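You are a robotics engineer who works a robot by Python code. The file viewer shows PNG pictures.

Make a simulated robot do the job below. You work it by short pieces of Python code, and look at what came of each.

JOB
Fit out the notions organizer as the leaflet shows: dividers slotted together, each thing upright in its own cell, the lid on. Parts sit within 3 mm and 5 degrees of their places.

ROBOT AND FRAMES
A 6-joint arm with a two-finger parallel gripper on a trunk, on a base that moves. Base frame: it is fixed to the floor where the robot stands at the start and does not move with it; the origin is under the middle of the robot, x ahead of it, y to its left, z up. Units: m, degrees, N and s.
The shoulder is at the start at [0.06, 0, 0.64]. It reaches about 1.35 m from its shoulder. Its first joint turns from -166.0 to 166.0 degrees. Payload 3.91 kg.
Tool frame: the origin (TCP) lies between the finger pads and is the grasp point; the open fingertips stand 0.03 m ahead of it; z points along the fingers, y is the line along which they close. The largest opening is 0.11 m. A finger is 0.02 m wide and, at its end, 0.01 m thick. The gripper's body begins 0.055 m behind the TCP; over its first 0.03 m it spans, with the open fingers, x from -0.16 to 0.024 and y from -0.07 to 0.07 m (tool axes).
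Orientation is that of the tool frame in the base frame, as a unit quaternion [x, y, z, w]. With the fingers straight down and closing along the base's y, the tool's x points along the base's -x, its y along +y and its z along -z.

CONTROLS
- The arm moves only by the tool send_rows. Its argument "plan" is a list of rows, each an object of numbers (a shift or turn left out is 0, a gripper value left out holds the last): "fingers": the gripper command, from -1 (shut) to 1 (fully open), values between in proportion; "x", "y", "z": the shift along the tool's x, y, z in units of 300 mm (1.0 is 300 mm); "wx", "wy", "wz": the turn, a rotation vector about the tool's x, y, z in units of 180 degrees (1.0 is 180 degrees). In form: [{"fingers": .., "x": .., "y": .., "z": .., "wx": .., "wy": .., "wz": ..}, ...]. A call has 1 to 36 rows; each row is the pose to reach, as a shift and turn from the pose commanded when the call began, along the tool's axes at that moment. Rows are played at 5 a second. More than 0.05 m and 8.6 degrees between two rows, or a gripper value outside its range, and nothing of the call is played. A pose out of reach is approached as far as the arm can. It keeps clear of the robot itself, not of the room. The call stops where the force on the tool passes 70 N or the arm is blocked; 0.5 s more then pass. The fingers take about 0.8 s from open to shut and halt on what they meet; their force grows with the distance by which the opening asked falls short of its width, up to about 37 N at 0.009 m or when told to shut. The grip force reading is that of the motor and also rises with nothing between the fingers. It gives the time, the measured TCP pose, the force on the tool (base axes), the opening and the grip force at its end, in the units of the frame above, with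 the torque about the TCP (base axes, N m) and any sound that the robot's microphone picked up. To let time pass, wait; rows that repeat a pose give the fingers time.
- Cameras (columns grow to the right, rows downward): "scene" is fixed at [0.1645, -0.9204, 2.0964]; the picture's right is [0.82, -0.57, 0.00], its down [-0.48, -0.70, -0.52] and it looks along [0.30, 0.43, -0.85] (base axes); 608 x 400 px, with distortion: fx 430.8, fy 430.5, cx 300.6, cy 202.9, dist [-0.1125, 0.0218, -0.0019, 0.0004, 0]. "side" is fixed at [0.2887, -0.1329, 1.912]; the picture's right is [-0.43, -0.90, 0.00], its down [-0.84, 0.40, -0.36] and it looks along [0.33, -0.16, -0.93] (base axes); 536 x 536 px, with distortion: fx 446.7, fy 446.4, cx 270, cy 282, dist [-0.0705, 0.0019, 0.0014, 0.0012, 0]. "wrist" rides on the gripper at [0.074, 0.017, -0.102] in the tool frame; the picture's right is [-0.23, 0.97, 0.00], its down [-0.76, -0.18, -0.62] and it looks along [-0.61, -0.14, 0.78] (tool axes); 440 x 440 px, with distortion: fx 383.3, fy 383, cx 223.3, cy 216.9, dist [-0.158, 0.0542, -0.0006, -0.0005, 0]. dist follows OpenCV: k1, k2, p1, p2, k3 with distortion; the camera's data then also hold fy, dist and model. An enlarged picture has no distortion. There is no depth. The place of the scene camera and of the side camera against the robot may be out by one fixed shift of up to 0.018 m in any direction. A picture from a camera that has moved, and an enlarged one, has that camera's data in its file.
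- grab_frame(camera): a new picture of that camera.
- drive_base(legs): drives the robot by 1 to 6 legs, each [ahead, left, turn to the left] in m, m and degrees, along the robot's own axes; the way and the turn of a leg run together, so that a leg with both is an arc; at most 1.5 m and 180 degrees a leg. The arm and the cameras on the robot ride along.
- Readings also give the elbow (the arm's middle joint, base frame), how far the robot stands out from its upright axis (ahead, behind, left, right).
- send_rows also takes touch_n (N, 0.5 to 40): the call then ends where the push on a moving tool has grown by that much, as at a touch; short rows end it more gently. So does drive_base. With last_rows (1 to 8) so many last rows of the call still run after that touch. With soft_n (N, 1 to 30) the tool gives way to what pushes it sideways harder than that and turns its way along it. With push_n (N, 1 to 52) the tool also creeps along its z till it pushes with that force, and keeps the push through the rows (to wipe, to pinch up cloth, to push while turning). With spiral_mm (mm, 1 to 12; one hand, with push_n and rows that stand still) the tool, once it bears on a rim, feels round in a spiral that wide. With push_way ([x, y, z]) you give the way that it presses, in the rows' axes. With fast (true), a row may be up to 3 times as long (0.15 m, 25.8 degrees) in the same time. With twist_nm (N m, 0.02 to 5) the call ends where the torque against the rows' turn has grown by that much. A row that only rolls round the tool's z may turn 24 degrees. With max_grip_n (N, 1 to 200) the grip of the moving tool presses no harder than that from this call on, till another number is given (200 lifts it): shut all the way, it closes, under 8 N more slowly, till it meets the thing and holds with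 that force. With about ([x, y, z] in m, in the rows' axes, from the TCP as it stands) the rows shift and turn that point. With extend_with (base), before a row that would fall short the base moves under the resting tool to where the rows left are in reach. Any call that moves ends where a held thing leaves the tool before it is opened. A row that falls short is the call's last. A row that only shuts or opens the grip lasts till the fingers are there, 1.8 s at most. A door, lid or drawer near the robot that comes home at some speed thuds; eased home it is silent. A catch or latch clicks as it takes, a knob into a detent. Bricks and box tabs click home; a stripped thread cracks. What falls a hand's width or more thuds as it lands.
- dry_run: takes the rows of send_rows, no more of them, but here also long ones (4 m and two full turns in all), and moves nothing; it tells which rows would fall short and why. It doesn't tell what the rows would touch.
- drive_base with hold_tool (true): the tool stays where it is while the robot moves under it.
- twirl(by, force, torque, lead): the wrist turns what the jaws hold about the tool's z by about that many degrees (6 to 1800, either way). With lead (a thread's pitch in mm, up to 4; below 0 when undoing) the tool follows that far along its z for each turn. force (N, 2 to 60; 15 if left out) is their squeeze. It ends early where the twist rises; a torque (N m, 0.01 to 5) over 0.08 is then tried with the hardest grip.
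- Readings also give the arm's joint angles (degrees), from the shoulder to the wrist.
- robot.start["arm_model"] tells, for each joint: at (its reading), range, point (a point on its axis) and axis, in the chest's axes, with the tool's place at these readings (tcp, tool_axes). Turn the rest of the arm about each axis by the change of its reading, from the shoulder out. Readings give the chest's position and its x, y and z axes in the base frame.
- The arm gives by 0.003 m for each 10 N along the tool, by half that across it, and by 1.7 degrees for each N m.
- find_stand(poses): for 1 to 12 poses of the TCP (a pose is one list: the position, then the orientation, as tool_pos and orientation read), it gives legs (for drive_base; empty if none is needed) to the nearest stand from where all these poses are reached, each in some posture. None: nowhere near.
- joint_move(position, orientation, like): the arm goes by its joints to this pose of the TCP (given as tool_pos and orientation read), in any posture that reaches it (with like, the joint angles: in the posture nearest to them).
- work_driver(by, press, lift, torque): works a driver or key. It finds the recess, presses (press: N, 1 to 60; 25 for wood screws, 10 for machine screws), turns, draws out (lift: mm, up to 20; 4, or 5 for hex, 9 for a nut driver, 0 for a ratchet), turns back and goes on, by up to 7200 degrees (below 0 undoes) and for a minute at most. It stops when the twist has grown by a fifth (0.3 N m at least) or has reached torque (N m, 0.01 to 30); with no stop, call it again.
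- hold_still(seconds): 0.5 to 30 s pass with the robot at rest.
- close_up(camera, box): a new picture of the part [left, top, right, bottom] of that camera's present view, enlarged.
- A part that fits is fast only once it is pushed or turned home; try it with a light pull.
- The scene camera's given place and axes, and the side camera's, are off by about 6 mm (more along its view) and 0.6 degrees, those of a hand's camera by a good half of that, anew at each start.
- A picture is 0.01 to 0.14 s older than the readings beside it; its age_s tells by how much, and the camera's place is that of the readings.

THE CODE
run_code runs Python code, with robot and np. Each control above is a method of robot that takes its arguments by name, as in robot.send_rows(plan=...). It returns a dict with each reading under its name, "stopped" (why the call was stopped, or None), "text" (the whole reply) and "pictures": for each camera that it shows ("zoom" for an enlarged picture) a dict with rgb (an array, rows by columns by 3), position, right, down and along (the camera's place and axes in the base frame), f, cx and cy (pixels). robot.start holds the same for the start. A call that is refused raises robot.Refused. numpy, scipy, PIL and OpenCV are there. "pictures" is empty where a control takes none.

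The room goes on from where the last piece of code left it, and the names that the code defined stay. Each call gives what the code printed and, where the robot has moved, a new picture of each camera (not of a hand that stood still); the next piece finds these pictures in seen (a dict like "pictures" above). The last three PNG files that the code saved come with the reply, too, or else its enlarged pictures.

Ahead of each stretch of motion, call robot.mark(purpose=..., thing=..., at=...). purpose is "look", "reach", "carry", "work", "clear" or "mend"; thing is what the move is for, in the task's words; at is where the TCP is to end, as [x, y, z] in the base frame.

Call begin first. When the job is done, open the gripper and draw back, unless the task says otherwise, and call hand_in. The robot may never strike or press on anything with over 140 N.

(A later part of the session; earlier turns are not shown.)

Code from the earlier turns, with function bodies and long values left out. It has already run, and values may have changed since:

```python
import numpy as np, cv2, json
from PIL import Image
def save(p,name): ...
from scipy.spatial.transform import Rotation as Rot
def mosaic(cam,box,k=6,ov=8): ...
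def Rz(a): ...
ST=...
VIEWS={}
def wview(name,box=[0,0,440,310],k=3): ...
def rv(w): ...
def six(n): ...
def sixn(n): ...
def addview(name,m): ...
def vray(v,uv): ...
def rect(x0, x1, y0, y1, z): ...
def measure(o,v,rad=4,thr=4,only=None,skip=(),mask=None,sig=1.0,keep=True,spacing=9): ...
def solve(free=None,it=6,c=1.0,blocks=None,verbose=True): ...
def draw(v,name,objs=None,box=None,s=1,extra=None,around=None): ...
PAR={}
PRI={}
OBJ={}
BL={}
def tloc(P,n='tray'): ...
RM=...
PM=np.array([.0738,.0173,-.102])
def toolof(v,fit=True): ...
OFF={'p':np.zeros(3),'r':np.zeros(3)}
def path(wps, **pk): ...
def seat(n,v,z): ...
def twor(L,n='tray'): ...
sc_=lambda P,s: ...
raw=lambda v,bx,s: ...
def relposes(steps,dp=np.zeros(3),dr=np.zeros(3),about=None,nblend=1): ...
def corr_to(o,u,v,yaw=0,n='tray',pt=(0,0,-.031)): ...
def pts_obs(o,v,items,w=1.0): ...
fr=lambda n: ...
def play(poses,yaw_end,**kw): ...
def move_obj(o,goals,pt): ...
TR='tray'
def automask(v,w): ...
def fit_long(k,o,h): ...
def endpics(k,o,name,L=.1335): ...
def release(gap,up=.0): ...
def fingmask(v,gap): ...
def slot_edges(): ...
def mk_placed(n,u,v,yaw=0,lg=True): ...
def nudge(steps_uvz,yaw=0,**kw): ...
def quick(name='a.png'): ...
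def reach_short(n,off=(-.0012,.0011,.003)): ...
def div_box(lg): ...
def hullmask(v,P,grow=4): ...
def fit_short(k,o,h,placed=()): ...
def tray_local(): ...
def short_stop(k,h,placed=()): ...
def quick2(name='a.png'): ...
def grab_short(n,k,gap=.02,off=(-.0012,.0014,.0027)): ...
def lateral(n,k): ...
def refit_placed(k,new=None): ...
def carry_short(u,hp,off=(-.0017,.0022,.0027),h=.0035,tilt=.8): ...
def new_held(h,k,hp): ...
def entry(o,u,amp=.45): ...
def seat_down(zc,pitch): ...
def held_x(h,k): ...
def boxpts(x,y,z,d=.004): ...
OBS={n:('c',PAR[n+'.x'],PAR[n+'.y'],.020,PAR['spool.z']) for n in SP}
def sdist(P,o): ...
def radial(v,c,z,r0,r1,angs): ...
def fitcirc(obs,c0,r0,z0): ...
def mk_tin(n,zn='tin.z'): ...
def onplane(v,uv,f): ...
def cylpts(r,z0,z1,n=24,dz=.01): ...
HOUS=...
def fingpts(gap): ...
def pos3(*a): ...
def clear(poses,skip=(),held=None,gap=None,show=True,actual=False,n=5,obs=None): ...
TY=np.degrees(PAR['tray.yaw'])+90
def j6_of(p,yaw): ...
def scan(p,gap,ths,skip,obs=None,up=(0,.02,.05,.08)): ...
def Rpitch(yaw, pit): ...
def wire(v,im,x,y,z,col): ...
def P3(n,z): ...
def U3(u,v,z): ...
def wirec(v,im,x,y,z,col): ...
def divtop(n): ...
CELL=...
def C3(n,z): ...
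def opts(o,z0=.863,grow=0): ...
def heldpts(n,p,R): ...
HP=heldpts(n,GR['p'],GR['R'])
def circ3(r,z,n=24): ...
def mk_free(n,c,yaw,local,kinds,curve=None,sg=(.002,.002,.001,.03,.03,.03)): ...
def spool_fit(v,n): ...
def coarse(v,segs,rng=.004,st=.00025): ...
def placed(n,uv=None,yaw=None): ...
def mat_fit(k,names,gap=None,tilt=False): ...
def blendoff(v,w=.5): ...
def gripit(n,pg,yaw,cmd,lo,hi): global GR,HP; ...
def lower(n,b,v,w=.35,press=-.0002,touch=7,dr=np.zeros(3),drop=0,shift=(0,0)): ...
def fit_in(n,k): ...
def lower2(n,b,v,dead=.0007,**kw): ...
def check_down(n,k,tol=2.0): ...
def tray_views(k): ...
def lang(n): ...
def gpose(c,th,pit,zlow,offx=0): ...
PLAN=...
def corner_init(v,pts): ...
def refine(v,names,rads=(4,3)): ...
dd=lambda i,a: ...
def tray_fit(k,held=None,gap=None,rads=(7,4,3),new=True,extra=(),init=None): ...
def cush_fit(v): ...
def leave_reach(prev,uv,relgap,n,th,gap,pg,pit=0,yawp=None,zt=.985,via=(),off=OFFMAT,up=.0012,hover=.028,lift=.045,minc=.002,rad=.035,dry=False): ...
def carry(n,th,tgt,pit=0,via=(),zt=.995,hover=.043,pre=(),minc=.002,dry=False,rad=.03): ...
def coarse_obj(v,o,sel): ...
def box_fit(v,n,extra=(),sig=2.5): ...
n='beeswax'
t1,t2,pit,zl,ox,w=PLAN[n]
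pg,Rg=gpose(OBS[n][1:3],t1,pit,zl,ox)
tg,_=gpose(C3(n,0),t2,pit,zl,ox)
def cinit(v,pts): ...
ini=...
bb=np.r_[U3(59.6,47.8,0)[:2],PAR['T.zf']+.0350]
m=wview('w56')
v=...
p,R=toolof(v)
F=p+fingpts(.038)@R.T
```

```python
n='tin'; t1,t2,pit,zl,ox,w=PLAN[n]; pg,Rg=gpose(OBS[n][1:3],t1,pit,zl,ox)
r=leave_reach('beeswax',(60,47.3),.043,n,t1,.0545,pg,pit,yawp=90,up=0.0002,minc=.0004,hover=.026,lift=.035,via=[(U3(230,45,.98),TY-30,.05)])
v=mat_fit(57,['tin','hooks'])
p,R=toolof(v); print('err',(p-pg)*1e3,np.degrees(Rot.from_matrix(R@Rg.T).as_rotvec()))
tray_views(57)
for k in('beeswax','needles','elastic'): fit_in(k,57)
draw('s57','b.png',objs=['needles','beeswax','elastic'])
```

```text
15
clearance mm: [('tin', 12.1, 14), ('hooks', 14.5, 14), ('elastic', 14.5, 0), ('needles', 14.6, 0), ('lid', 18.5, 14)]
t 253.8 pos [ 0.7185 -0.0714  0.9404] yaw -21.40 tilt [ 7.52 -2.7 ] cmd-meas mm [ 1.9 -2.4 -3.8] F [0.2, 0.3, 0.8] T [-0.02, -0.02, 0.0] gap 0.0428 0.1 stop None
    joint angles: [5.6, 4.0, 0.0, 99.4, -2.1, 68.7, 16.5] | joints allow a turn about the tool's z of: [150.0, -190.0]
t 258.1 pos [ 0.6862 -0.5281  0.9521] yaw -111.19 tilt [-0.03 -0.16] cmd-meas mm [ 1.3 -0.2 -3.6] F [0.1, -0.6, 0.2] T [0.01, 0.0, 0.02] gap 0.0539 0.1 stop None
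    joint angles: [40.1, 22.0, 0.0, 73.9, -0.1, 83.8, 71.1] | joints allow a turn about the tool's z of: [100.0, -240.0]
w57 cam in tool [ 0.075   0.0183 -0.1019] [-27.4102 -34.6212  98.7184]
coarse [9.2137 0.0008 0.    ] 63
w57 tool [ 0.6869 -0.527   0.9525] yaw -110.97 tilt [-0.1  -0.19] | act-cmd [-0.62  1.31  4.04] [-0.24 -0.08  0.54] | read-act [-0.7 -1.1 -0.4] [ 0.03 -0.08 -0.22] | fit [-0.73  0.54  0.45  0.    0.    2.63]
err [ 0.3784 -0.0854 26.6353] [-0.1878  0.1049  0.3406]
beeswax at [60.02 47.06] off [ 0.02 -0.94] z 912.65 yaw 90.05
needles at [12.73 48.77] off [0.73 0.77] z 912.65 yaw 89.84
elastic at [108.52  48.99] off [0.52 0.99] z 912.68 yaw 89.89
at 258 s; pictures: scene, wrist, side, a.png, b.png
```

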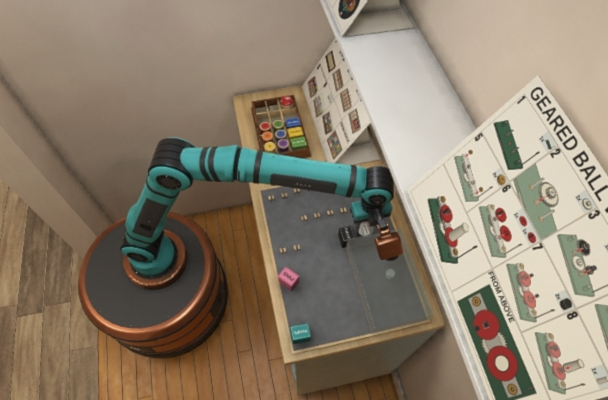

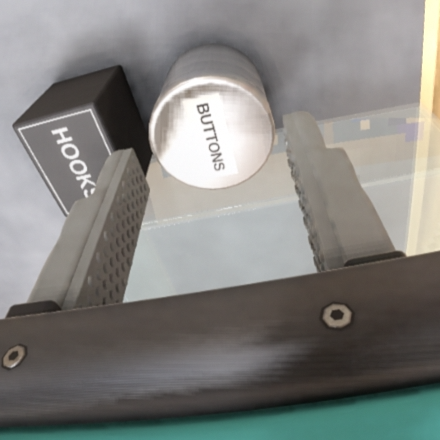

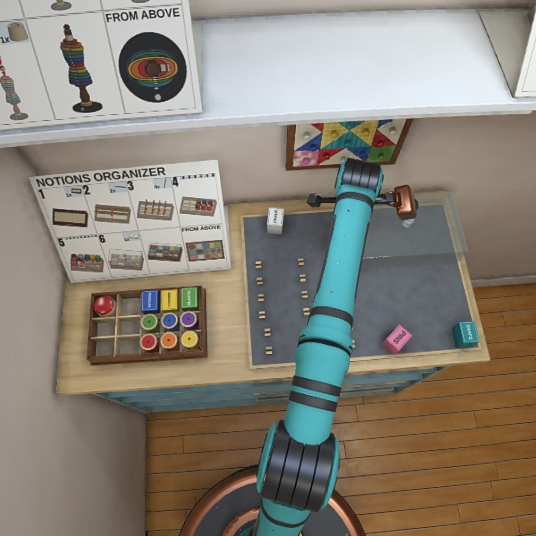

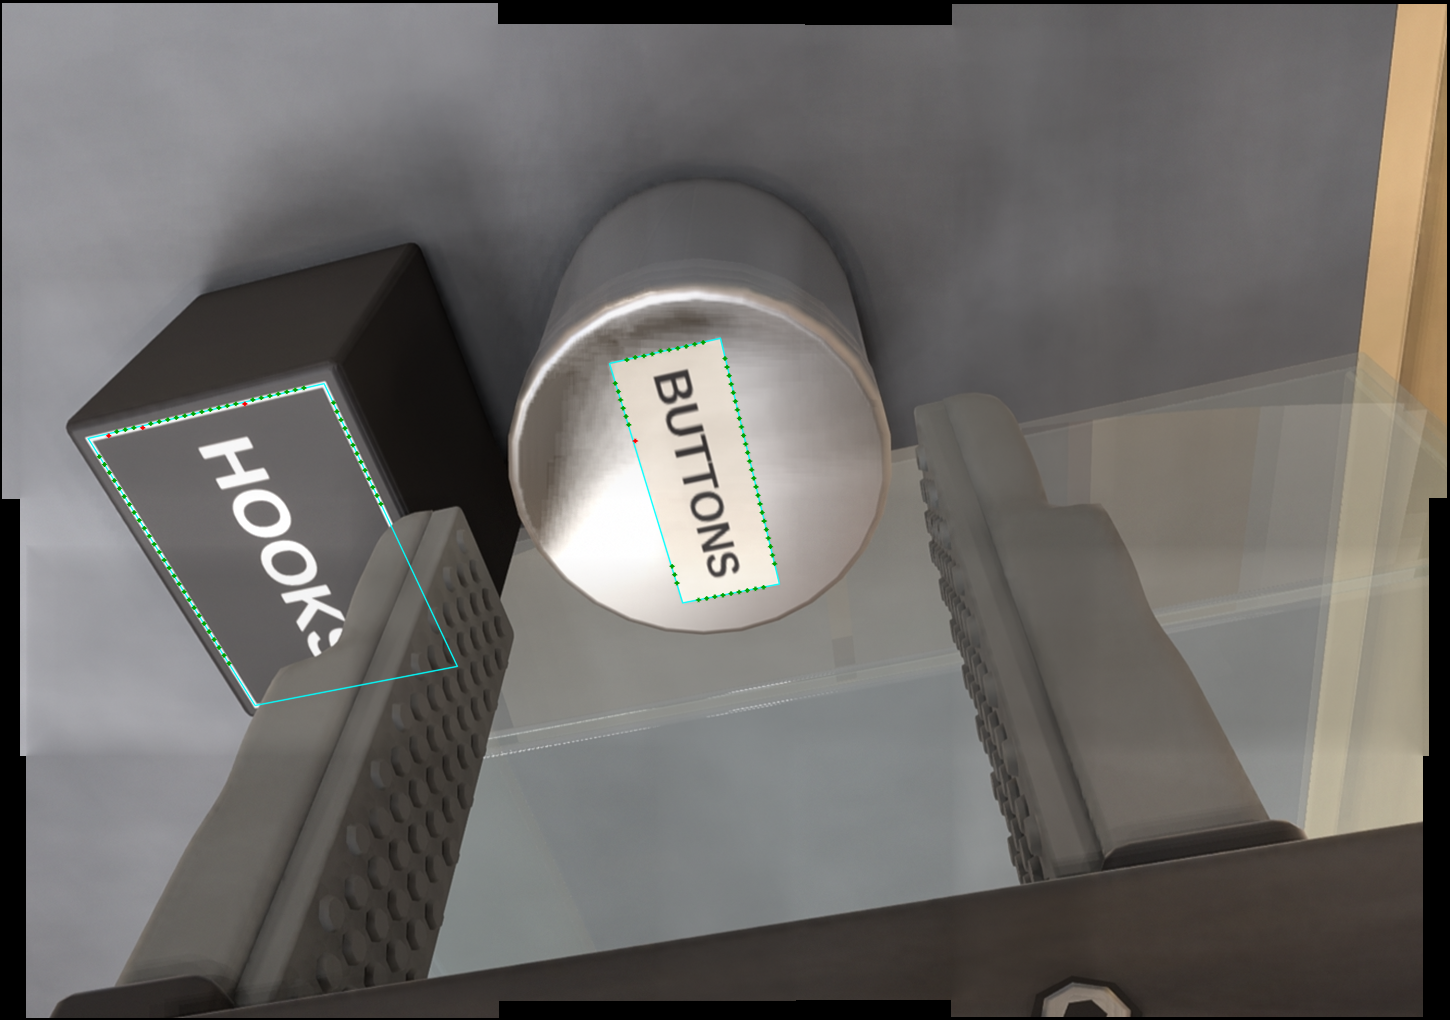

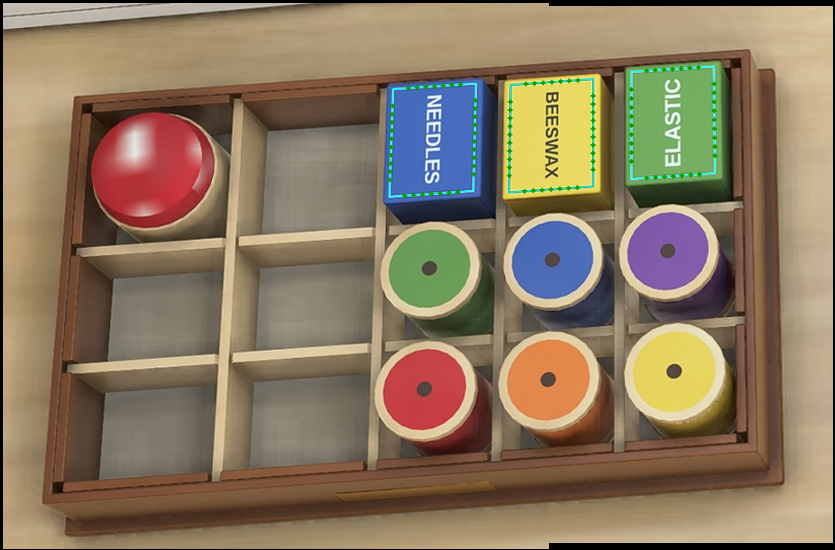

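```python
blendoff(v,.7); OFF['p'][2]=.0039
P=path([(pg,TY+t1,None)],acc=.006); print(len(P)); clear(P,n=4)
r=play(P,TY+t1,touch_n=7); assert r['stopped'] is None
r=play(release(.044),ST['yaw']); assert .046<r['finger_gap']<.052
GR=dict(p=ST['p']+OFF['p'],R=rv(OFF['r'])@ST['R']); HP=heldpts(n,GR['p'],GR['R'])
OFFT=dict(p=np.array([-.0013,.0025,.0034]),r=np.radians([-.2,-.15,.15]))
tg,_=gpose(C3(n,0),t2,pit,zl,ox)
p0=ST['p']+OFFT['p']
r=carry(n,t2,tg,pit,pre=[(np.r_[p0[:2],.955],TY+t1,None),(U3(480,175,.995),TY+t1,None)],via=[(U3(260,70,.995),TY+t2,None)],minc=.002)
v=tray_fit(58,HP,extra=[(k,dict(thr=1.5,sig=2.2)) for k in('needles',)]); draw(v,'a.png',objs=['grid','rim','needles'])
```

```text
4
clearance mm: [('tin', 2.0, 3), ('hooks', 2.2, 3), ('lid', 17.6, 3), ('knob', 27.4, 3)]
t 259.8 pos [ 0.6873 -0.525   0.9271] yaw -111.76 tilt [-0.19 -0.13] cmd-meas mm [-0.  -3.3 -5.1] F [0.4, -0.2, 0.4] T [0.01, 0.02, 0.01] gap 0.0539 0.0 stop None
    joint angles: [40.0, 22.0, 0.0, 76.6, -0.1, 81.2, 71.7] | joints allow a turn about the tool's z of: [100.0, -240.0]
t 260.4 pos [ 0.6874 -0.5254  0.9271] yaw -111.76 tilt [-0.25 -0.03] cmd-meas mm [-0.1 -2.9 -5.1] F [0.3, 0.7, -0.4] T [0.04, 0.02, 0.0] gap 0.0498 21.9 stop None
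    mean force: [-0.02, -0.15, 0.1] | joint angles: [40.0, 22.1, 0.0, 76.5, -0.1, 81.3, 71.6] | joints allow a turn about the tool's z of: [100.0, -240.0]
18
clearance mm: [('lid', 4.6, 0), ('hooks', 6.6, 0), ('tray', 7.4, 17), ('cushion', 8.9, 17), ('needles', 10.6, 17)]
t 265.4 pos [0.7595 0.0216 0.9682] yaw -111.76 tilt [0.09 0.06] cmd-meas mm [ 2.2 -2.  -2.7] F [-0.3, -0.4, -0.4] T [0.0, 0.02, 0.0] gap 0.0498 22.0 stop None
    joint angles: [-1.7, 9.9, 0.0, 89.1, 0.1, 80.8, 113.4] | joints allow a turn about the tool's z of: [50.0, -280.0]
w58 cam in tool [ 0.0746  0.0175 -0.1021] [-27.405  -34.5307  98.655 ]
coarse [ 9.6709 -0.0002  0.0003] 92
w58 tool [0.76  0.022 0.968] yaw -111.66 tilt [0.07 0.07] | act-cmd [-1.72  2.38  2.47] [-0.13 -0.22  0.04] | read-act [-0.5 -0.4  0.2] [-0.01 -0.03 -0.1 ] | fit [-0.13 -0.23 -0.3   0.    0.   -0.94]
at 265 s; pictures: scene, wrist, side, a.png
```

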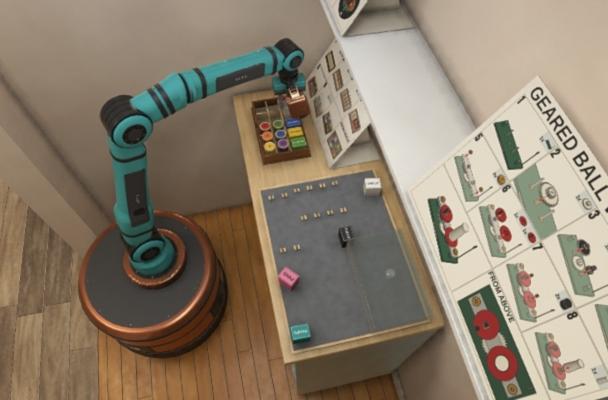

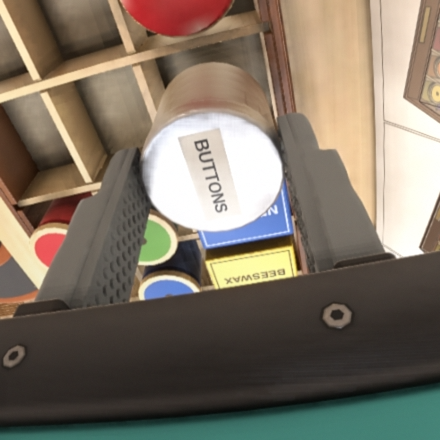

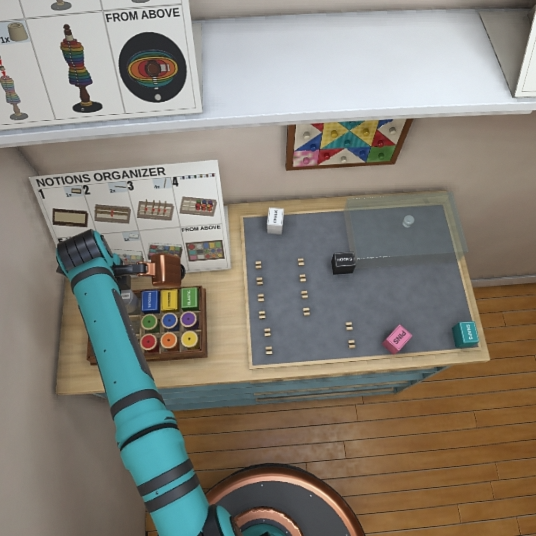

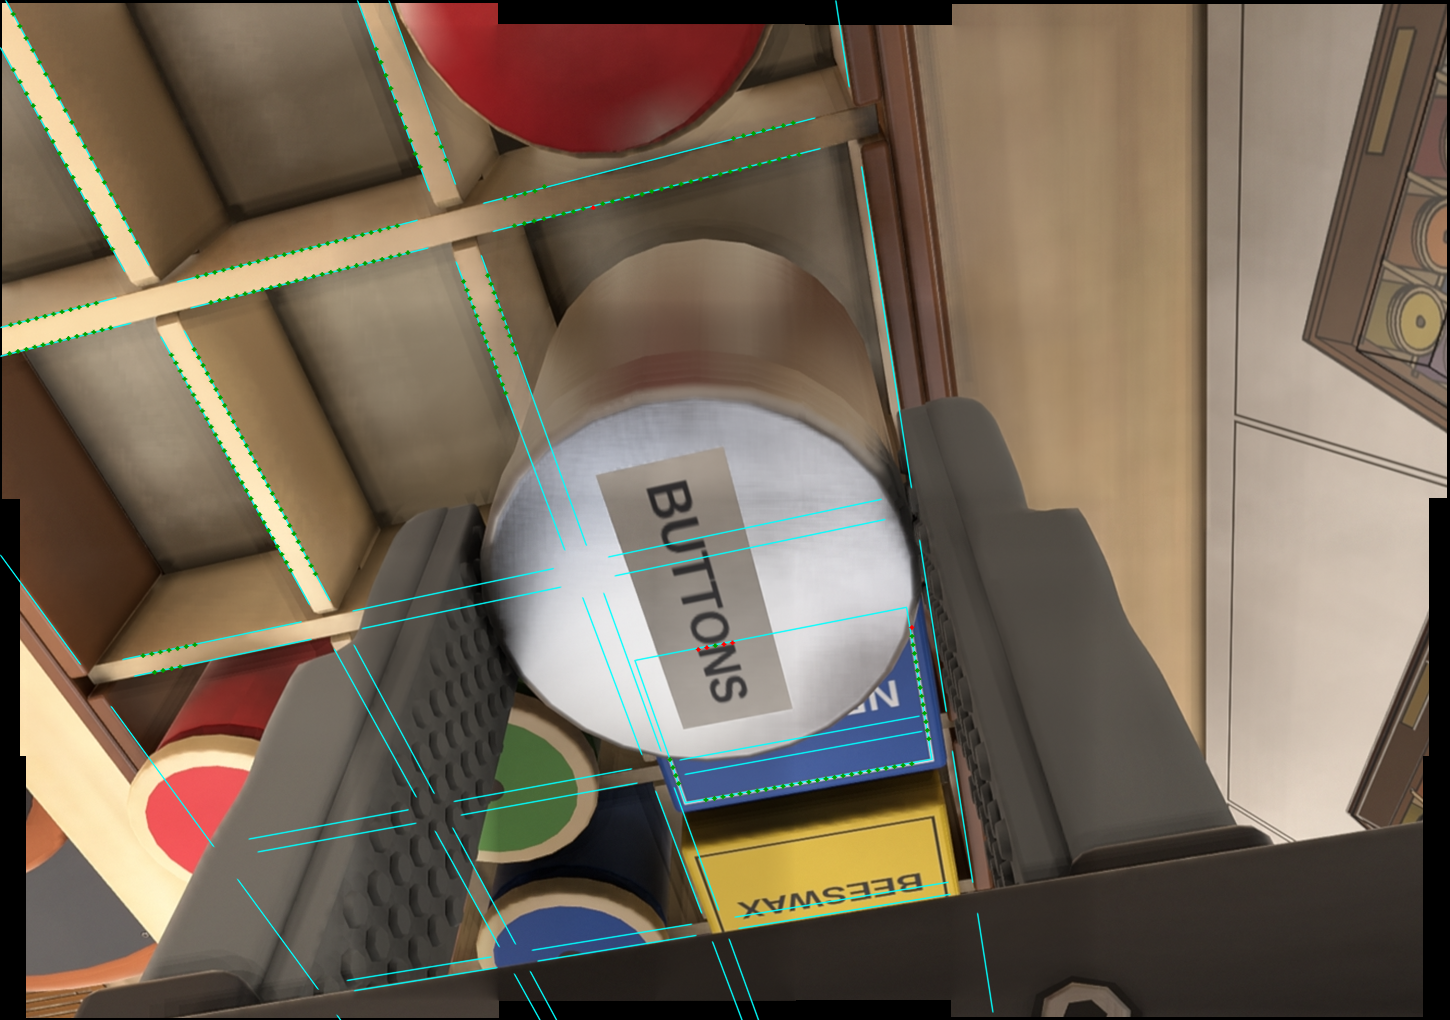

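```python
def tin_fit(v):
    p,R=toolof(v); top=p+R@(GR['R'].T@(P3('tin',PAR['tin.z'])-GR['p'])); R0=R@GR['R'].T@Rz(np.degrees(PAR['tin.yaw']))
    loc=np.concatenate([rect(-PAR['tin.w']/2,PAR['tin.w']/2,-PAR['tin.h']/2,PAR['tin.h']/2,0),circ3(.0247,-.0005),circ3(.0242,-.0517)])
    o=mk_free('tin@'+v,top,0,loc@R0.T,[0]*52,list(range(4,52)),sg=(.002,.002,.0007,.01,.01,.03))
    for k in sixn(o+'f'): PAR[k]=0
    d=R0.T@(VIEWS[v]['position']-top); a0=np.arctan2(d[1],d[0])
    far=[4+i for i in range(24) if dd(i,a0+np.pi)<1.1]
    for rad,sel in((14,[0,1,2,3]),(6,[0,1,2,3]),(4,[0,1,2,3]+far)): measure(o,v,rad=rad,thr=1.5,only=sel); solve(free=sixn(o+'f'),verbose=False)
    c,Rq=OBJ[o]['pose'](); Rb=Rq@R0; b=c+Rb@[0,0,-.052]; ya=np.degrees(np.arctan2(Rb[1,0],Rb[0,0])-PAR[TR+'.yaw'])
    print('tin top',(tloc(c[None])[0]*1e3).round(2),'bottom',(tloc(b[None])[0]*1e3).round(2),'yaw %.2f'%ya,'in tool',(R.T@(c-p)*1e3).round(2),'moved',(six(o+'f')*1e3).round(1))
    draw(v,'a.png',objs=['grid',o]); return c,b
c,b=tin_fit(v)
addview('c58',mosaic('scene',[260,80,320,135],6)); draw('c58','b.png',objs=['tin@'+v,'needles'],box=[160,40,460,340],s=3)
```

```text
tin top [-39.99  47.5  956.55] bottom [-40.23  47.74 904.55] yaw 0.12 in tool [-1.76 -0.16 11.41] moved [-0.8 -1.6 -0.4  1.2 -4.7  4.1]
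at 265 s; pictures: a.png, b.png
```

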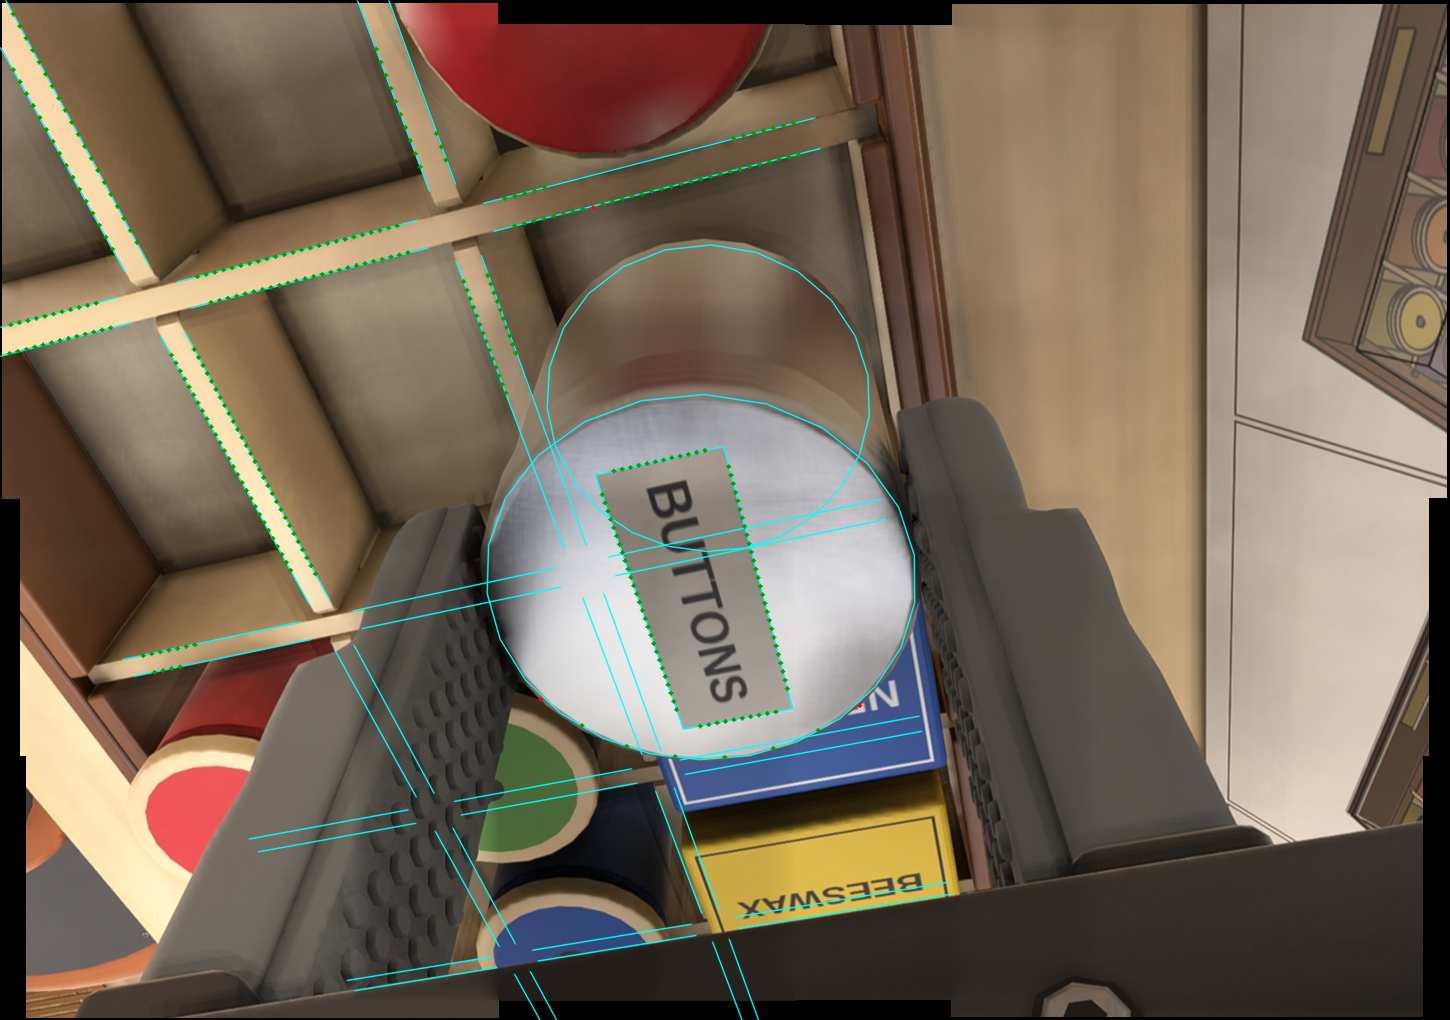

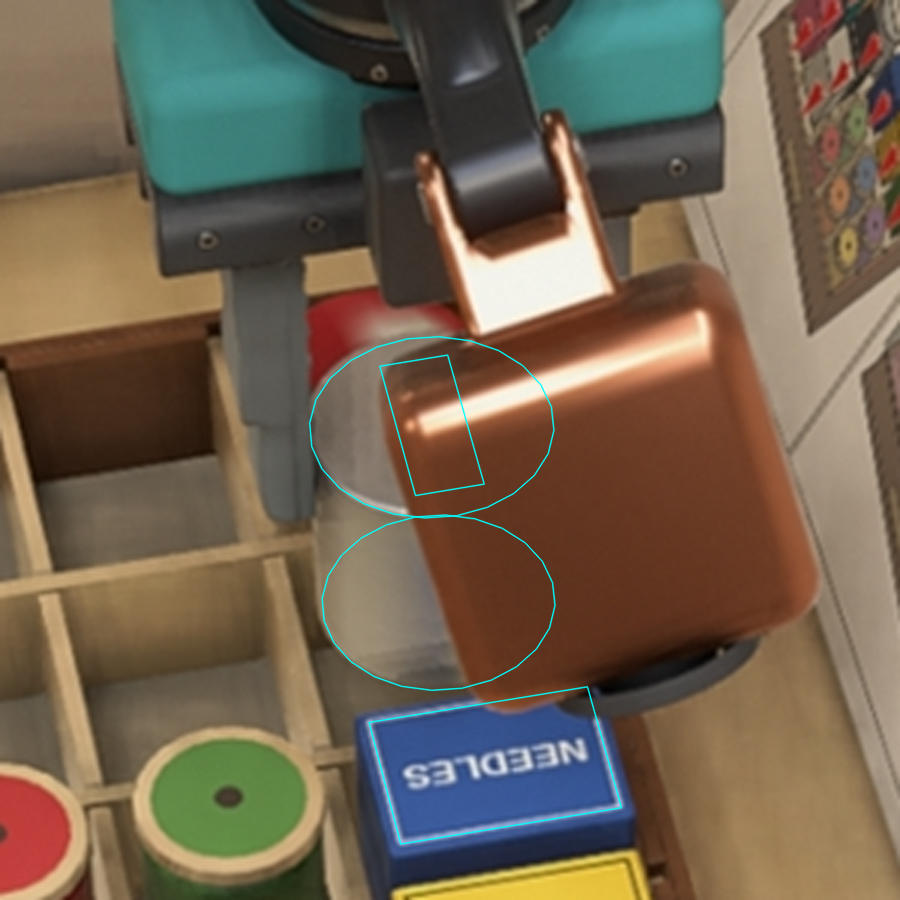

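```python
r=lower(n,b,v,w=.3,shift=(-.2,0),press=.0012,touch=6)
v=tray_fit(59,HP,extra=[(k,dict(thr=1.5,sig=2.2)) for k in('needles',)]); c,b=tin_fit(v)
```

```text
correction [  0.68   1.65 -42.98]
t 268.2 pos [0.7617 0.0223 0.9261] yaw -111.76 tilt [-0.09 -0.06] cmd-meas mm [ 0.7 -1.  -3.6] F [-0.3, -0.8, 0.9] T [-0.09, 0.05, 0.04] gap 0.0498 21.2 stop None
    joint angles: [-1.9, 10.5, 0.0, 92.8, -0.1, 76.6, 113.6] | joints allow a turn about the tool's z of: [50.0, -280.0]
w59 cam in tool [ 0.0762  0.0157 -0.1022] [-27.4746 -34.4044  98.7253]
coarse [9.5968 0.0005 0.0018] 57
w59 tool [0.7607 0.0231 0.926 ] yaw -111.69 tilt [ 0.01 -0.08] | act-cmd [-1.63  1.88  3.44] [-0.28 -0.16  0.  ] | read-act [ 1.  -0.8  0.1] [ 0.02  0.11 -0.07] | fit [-0.63 -1.93 -0.32  0.    0.   -1.21]
tin top [-41.31  47.8  914.64] bottom [-41.06  48.68 862.65] yaw 0.18 in tool [-1.76 -0.14 11.33] moved [ -0.8  -1.6  -0.3  -9.4 -13.6   5.7]
at 268 s; pictures: scene, wrist, side, a.png
```

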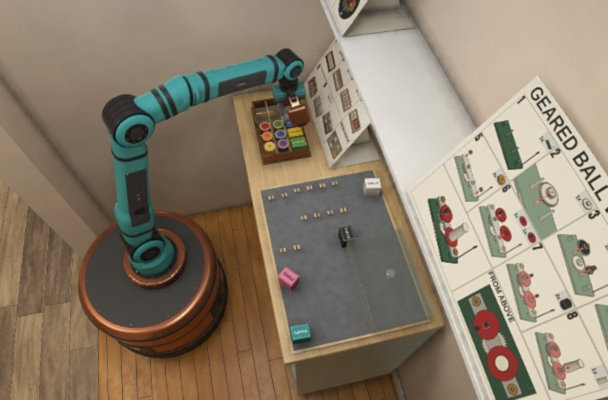

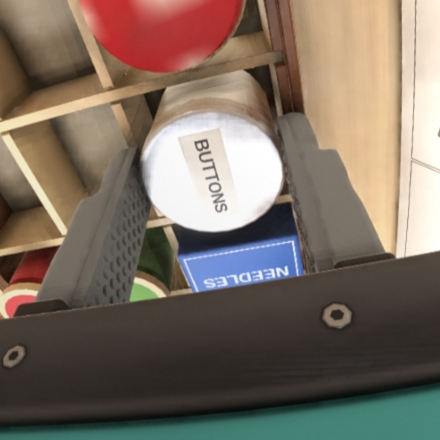

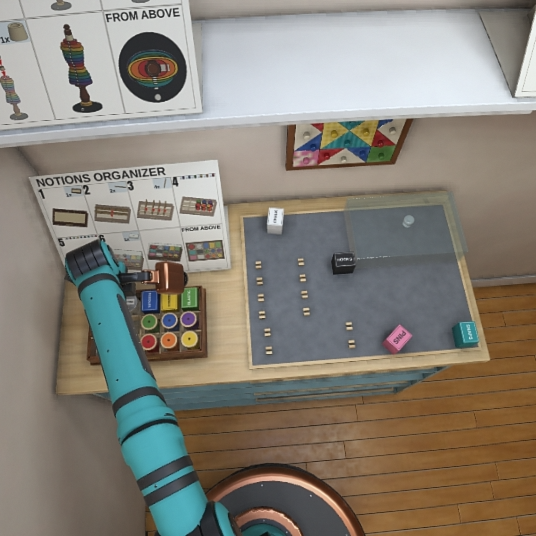

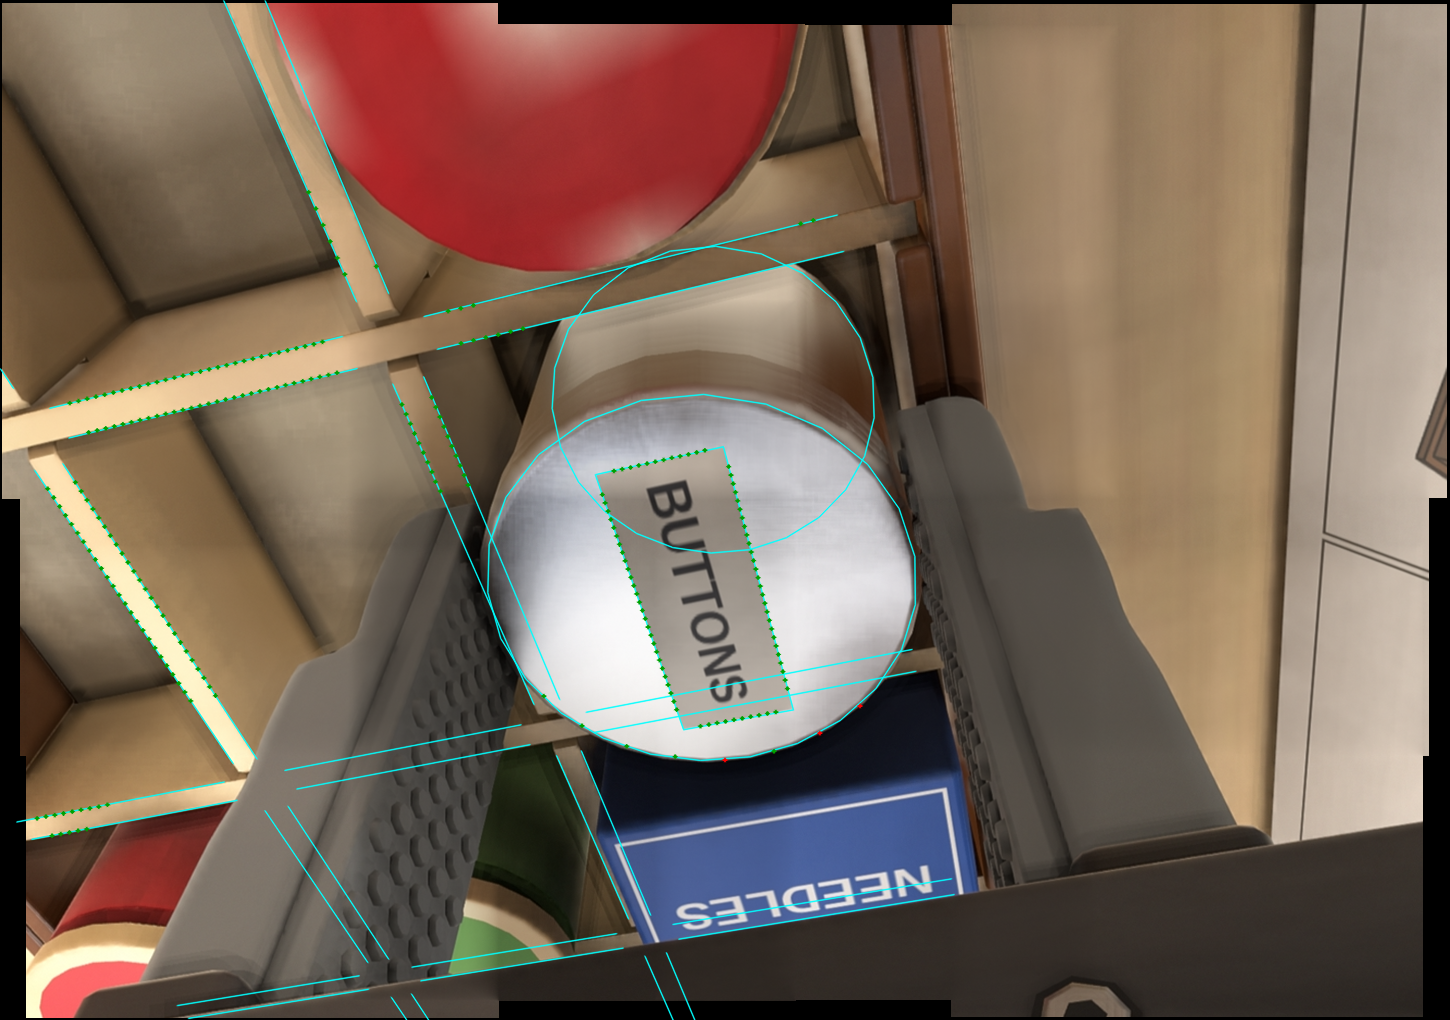

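```python
addview('sY',mosaic('side',[40,225,130,315],6)); addview('cX',mosaic('scene',[255,35,345,105],6))
p,R=toolof(v); outs=[]
for vv,bx in(('sY',None),('cX',None)):
    im=VIEWS[vv]['rgb'].copy(); wirec(vv,im,(-.013,.013),(-.013,.013),(-.024,0),(255,255,0)); outs.append(im)
Image.fromarray(outs[1]).resize((outs[1].shape[1]*2,outs[1].shape[0]*2),Image.LANCZOS).save('b.png')
p,R=toolof('w27'); im=VIEWS['w27']['rgb']
CAMB=boxpts((-.013,.013),(-.013,.013),(-.025,0),.004)@RM.T+PM; print(CAMB.min(0),CAMB.max(0))
BODY=np.concatenate([boxpts((-.025,.025),(-.058,.058),(-.10,-.055),.008),cylpts(.036,-.17,-.10),boxpts((-.052,-.025),(-.022,.022),(-.11,-.065),.008),boxpts((-.11,-.03),(-.02,.02),(-.165,-.10),.01),
  boxpts((-.166,-.10),(-.04,.04),(-.14,-.055),.008),CAMB,boxpts((.03,.09),(0,.03),(-.135,-.105),.008)])
n='chalk'; PLAN[n]=PLAN[n][:4]+(.022,.05); t1,t2,pit,zl,ox,w=PLAN[n]; pg,Rg=gpose(OBS[n][1:3],t1,pit,zl,ox); print(tloc(pg[None]))
clear([(pg+[0,0,h],Rg,.06) for h in(0,.03,.06)],skip=(n,),actual=True)
leave_reach('tin',(-41.3,47.8),.056,n,t1,.061,pg,pit,via=[(U3(290,80,.98),TY-95,.061),(U3(335,180,.97),TY+t1,.061)],zt=.965,hover=.026,dry=True)
# the frame on the wall, seen by the side camera: where its edges lie if they stand at a given depth
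addview('sX',mosaic('side',[275,110,420,185],4)); save(VIEWS['sX'],'a.png')
```

```text
[ 0.0609  0.0023 -0.1297] [ 0.1018  0.0358 -0.0939]
[[0.3123 0.2597 0.9252]]
clearance mm: [('board', -0.0, 0), ('leaflet', 3.9, 0), ('back wall', 19.8, 0), ('tin', 65.4, 0), ('lid', 67.7, 0)]
16
clearance mm: [('board', -0.7, 15), ('leaflet', 4.0, 15), ('chalk', 14.4, 15), ('back wall', 19.4, 15), ('needles', 26.4, 0)]
at 268 s; pictures: b.png, a.png
```

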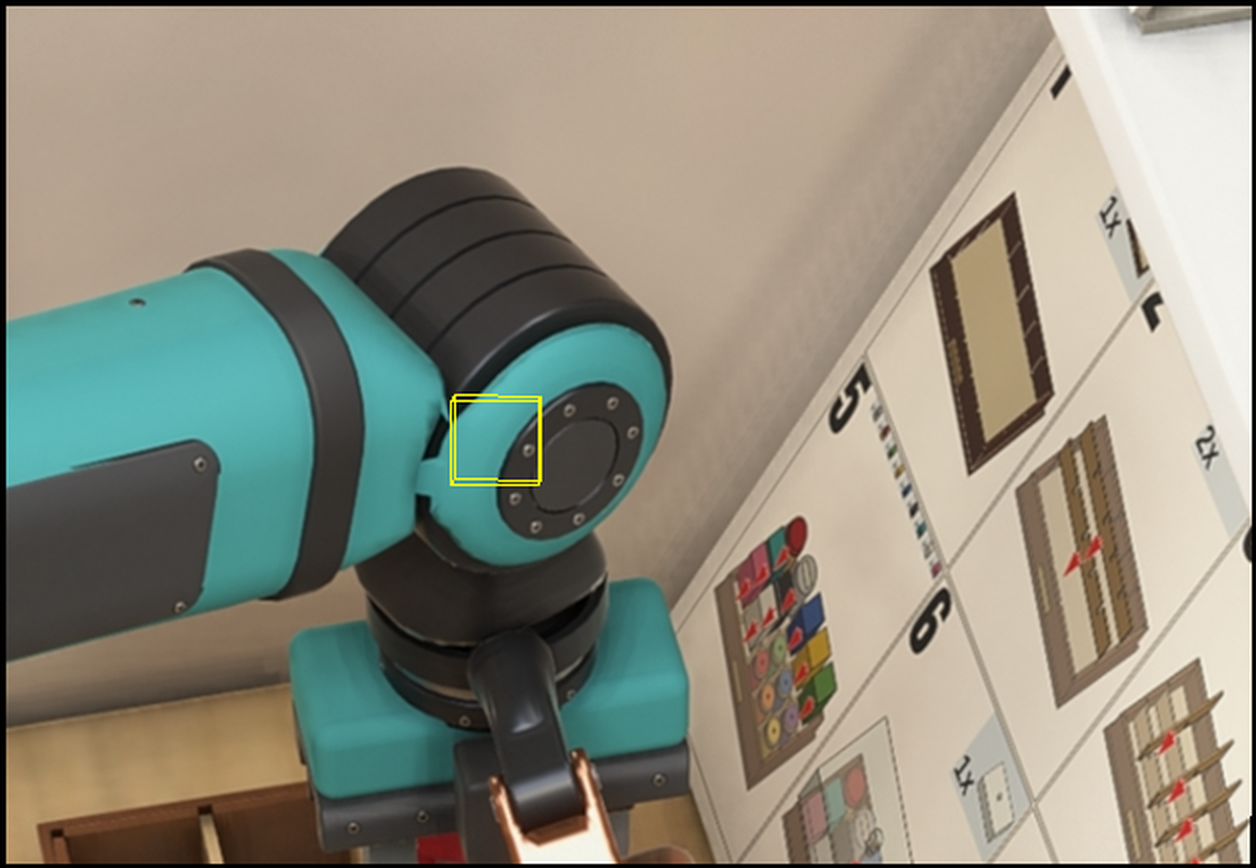

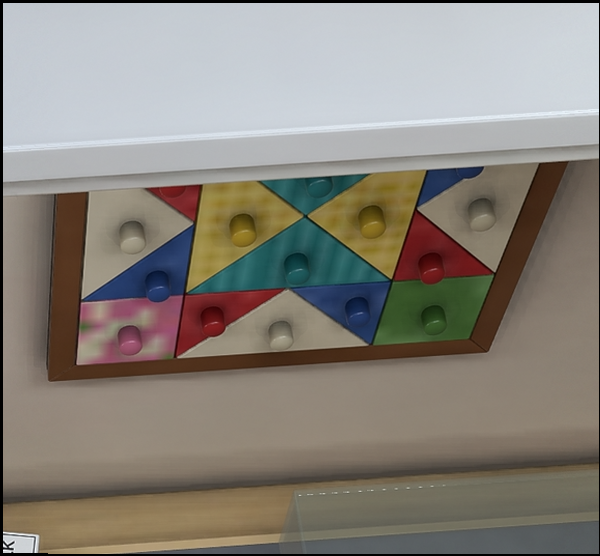

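```python
def onv(vn,uv,vv):
    o,d=vray(vn,np.array(uv,float)); a=tloc(np.array([o,o+d])); t=(vv-a[0,1])/(a[1,1]-a[0,1]); return (a[0]+t*(a[1]-a[0]))*1e3
for nm,uv in dict(frameBL=(49,379),frameL=(56,195),pink=(130,344),blue=(158,290),beige=(132,240),red=(173,192)).items():
    print(nm,[onv('sX',uv,x).round(0) for x in(.303,.325,.341)])
# which part of the hand comes nearest, and how near to the real frame (front at v=0.320) and knobs
wc=pg-Rg[:,2]*.205
H=tloc(wc+HOUS@Rz(np.degrees(np.arctan2(wc[1],wc[0]-.06))).T); Bq=tloc(pg+BODY@Rg.T)
print('housing u',H[:,0].min(),H[:,0].max(),'v max',H[:,1].max()); s=Bq[Bq[:,0]>.35]; print('body right of u=350: v max',s[:,1].max()); s=Bq[Bq[:,1]>.30]; print('body behind v=300: u max',s[:,0].max())
```

```text
frameBL [array([ 362.,  303., 1044.]), array([ 365.,  325., 1013.]), array([367., 341., 991.])]
frameL [array([ 361.,  303., 1200.]), array([ 364.,  325., 1174.]), array([ 366.,  341., 1156.])]
pink [array([ 408.,  303., 1073.]), array([ 412.,  325., 1043.]), array([ 415.,  341., 1021.])]
blue [array([ 420.,  303., 1120.]), array([ 425.,  325., 1091.]), array([ 428.,  341., 1071.])]
beige [array([ 402.,  303., 1162.]), array([ 407.,  325., 1135.]), array([ 410.,  341., 1116.])]
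red [array([ 421.,  303., 1197.]), array([ 426.,  325., 1171.]), array([ 429.,  341., 1153.])]
housing u 0.24910163253930706 0.3663455597315724 v max 0.3119408914380625
body right of u=350: v max 0.2813944224160779
body behind v=300: u max 0.3471143910450346
at 268 s; pictures: none, as the robot has not moved
```

```python
r=leave_reach('tin',(-41.3,47.8),.056,n,t1,.061,pg,pit,via=[(U3(290,80,.98),TY-95,.061),(U3(335,180,.97),TY+t1,.061)],zt=.965,hover=.026,minc=-.001,up=.0006,off=(np.array([-.0010,.0018,.004]),np.radians([-.05,-.15,.25])))
v=mat_fit(60,['chalk'])
p,R=toolof(v); print('err',(p-pg)*1e3,np.degrees(Rot.from_matrix(R@Rg.T).as_rotvec()),'chalk in tool',R.T@(P3(n,.9127)-p)*1e3)
tray_views(60)
mk_tin('tin'); 
for key in [key for key in BL if key[0]=='tin']: BL.pop(key)
PAR['tin.x'],PAR['tin.y']=OBS['tin'][1:3]
for k in('x','y'): PRI['tin.'+k]=(PAR['tin.'+k],.05)
def fit_tin(k):
    for key in [key for key in BL if key[0]=='tin']: BL.pop(key)
    OBJ['tin']['kinds']=[0]*4
    for rad in(4,2):
        for cc in 'sc': measure('tin',cc+str(k),rad=rad,thr=2,spacing=5)
        solve(free=['tin.x','tin.y','tin.yaw'],verbose=False)
    q=tloc(np.array([[PAR['tin.x'],PAR['tin.y'],0]]))[0][:2]*1e3; print('tin off',q-CELL['tin'],np.degrees(PAR['tin.yaw']-PAR[TR+'.yaw']))
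fit_tin(60); draw('s60','b.png',objs=['tin'])
save(mosaic('side',[215,140,335,240],5),'c.png')
```

```text
16
clearance mm: [('board', -0.6, 15), ('leaflet', 4.0, 15), ('chalk', 14.4, 15), ('back wall', 19.5, 15), ('needles', 26.8, 0)]
t 268.7 pos [0.7614 0.0224 0.9256] yaw -111.76 tilt [-0.09 -0.06] cmd-meas mm [ 1.  -1.1 -2.5] F [-0.4, 0.8, 0.2] T [0.0, 0.02, 0.01] gap 0.0557 0.1 stop None
    joint angles: [-1.9, 10.5, 0.0, 92.8, -0.1, 76.7, 113.6] | joints allow a turn about the tool's z of: [50.0, -280.0]
t 273.2 pos [ 0.826  -0.3849  0.9524] yaw -122.20 tilt [ 0.21 -0.15] cmd-meas mm [ 2.2 -2.  -5.2] F [0.1, 0.0, -0.5] T [0.04, -0.01, 0.0] gap 0.0601 0.0 stop None
    joint angles: [26.7, 26.2, 0.0, 67.6, 0.0, 85.8, 95.4] | joints allow a turn about the tool's z of: [70.0, -260.0]
w60 cam in tool [ 0.0747  0.0178 -0.1023] [-27.4316 -34.5127  98.5935]
coarse [10.     -0.0012 -0.0007] 40
w60 tool [ 0.8272 -0.3845  0.9519] yaw -121.99 tilt [ 0.18 -0.14] | act-cmd [-0.98  2.46  4.72] [-0.19 -0.33 -0.03] | read-act [-1.2 -0.4  0.5] [-0.   -0.03 -0.21] | fit [ 0.14  0.11 -0.84  0.    0.   -0.18]
err [ 0.0197  0.6591 26.7222] [-0.1413 -0.1833 -0.2778] chalk in tool [-22.5533   0.2815  39.2328]
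tin off [-0.102  -0.1876] 0.15084928227492939
at 273 s; pictures: scene, wrist, side, a.png, b.png, c.png
```

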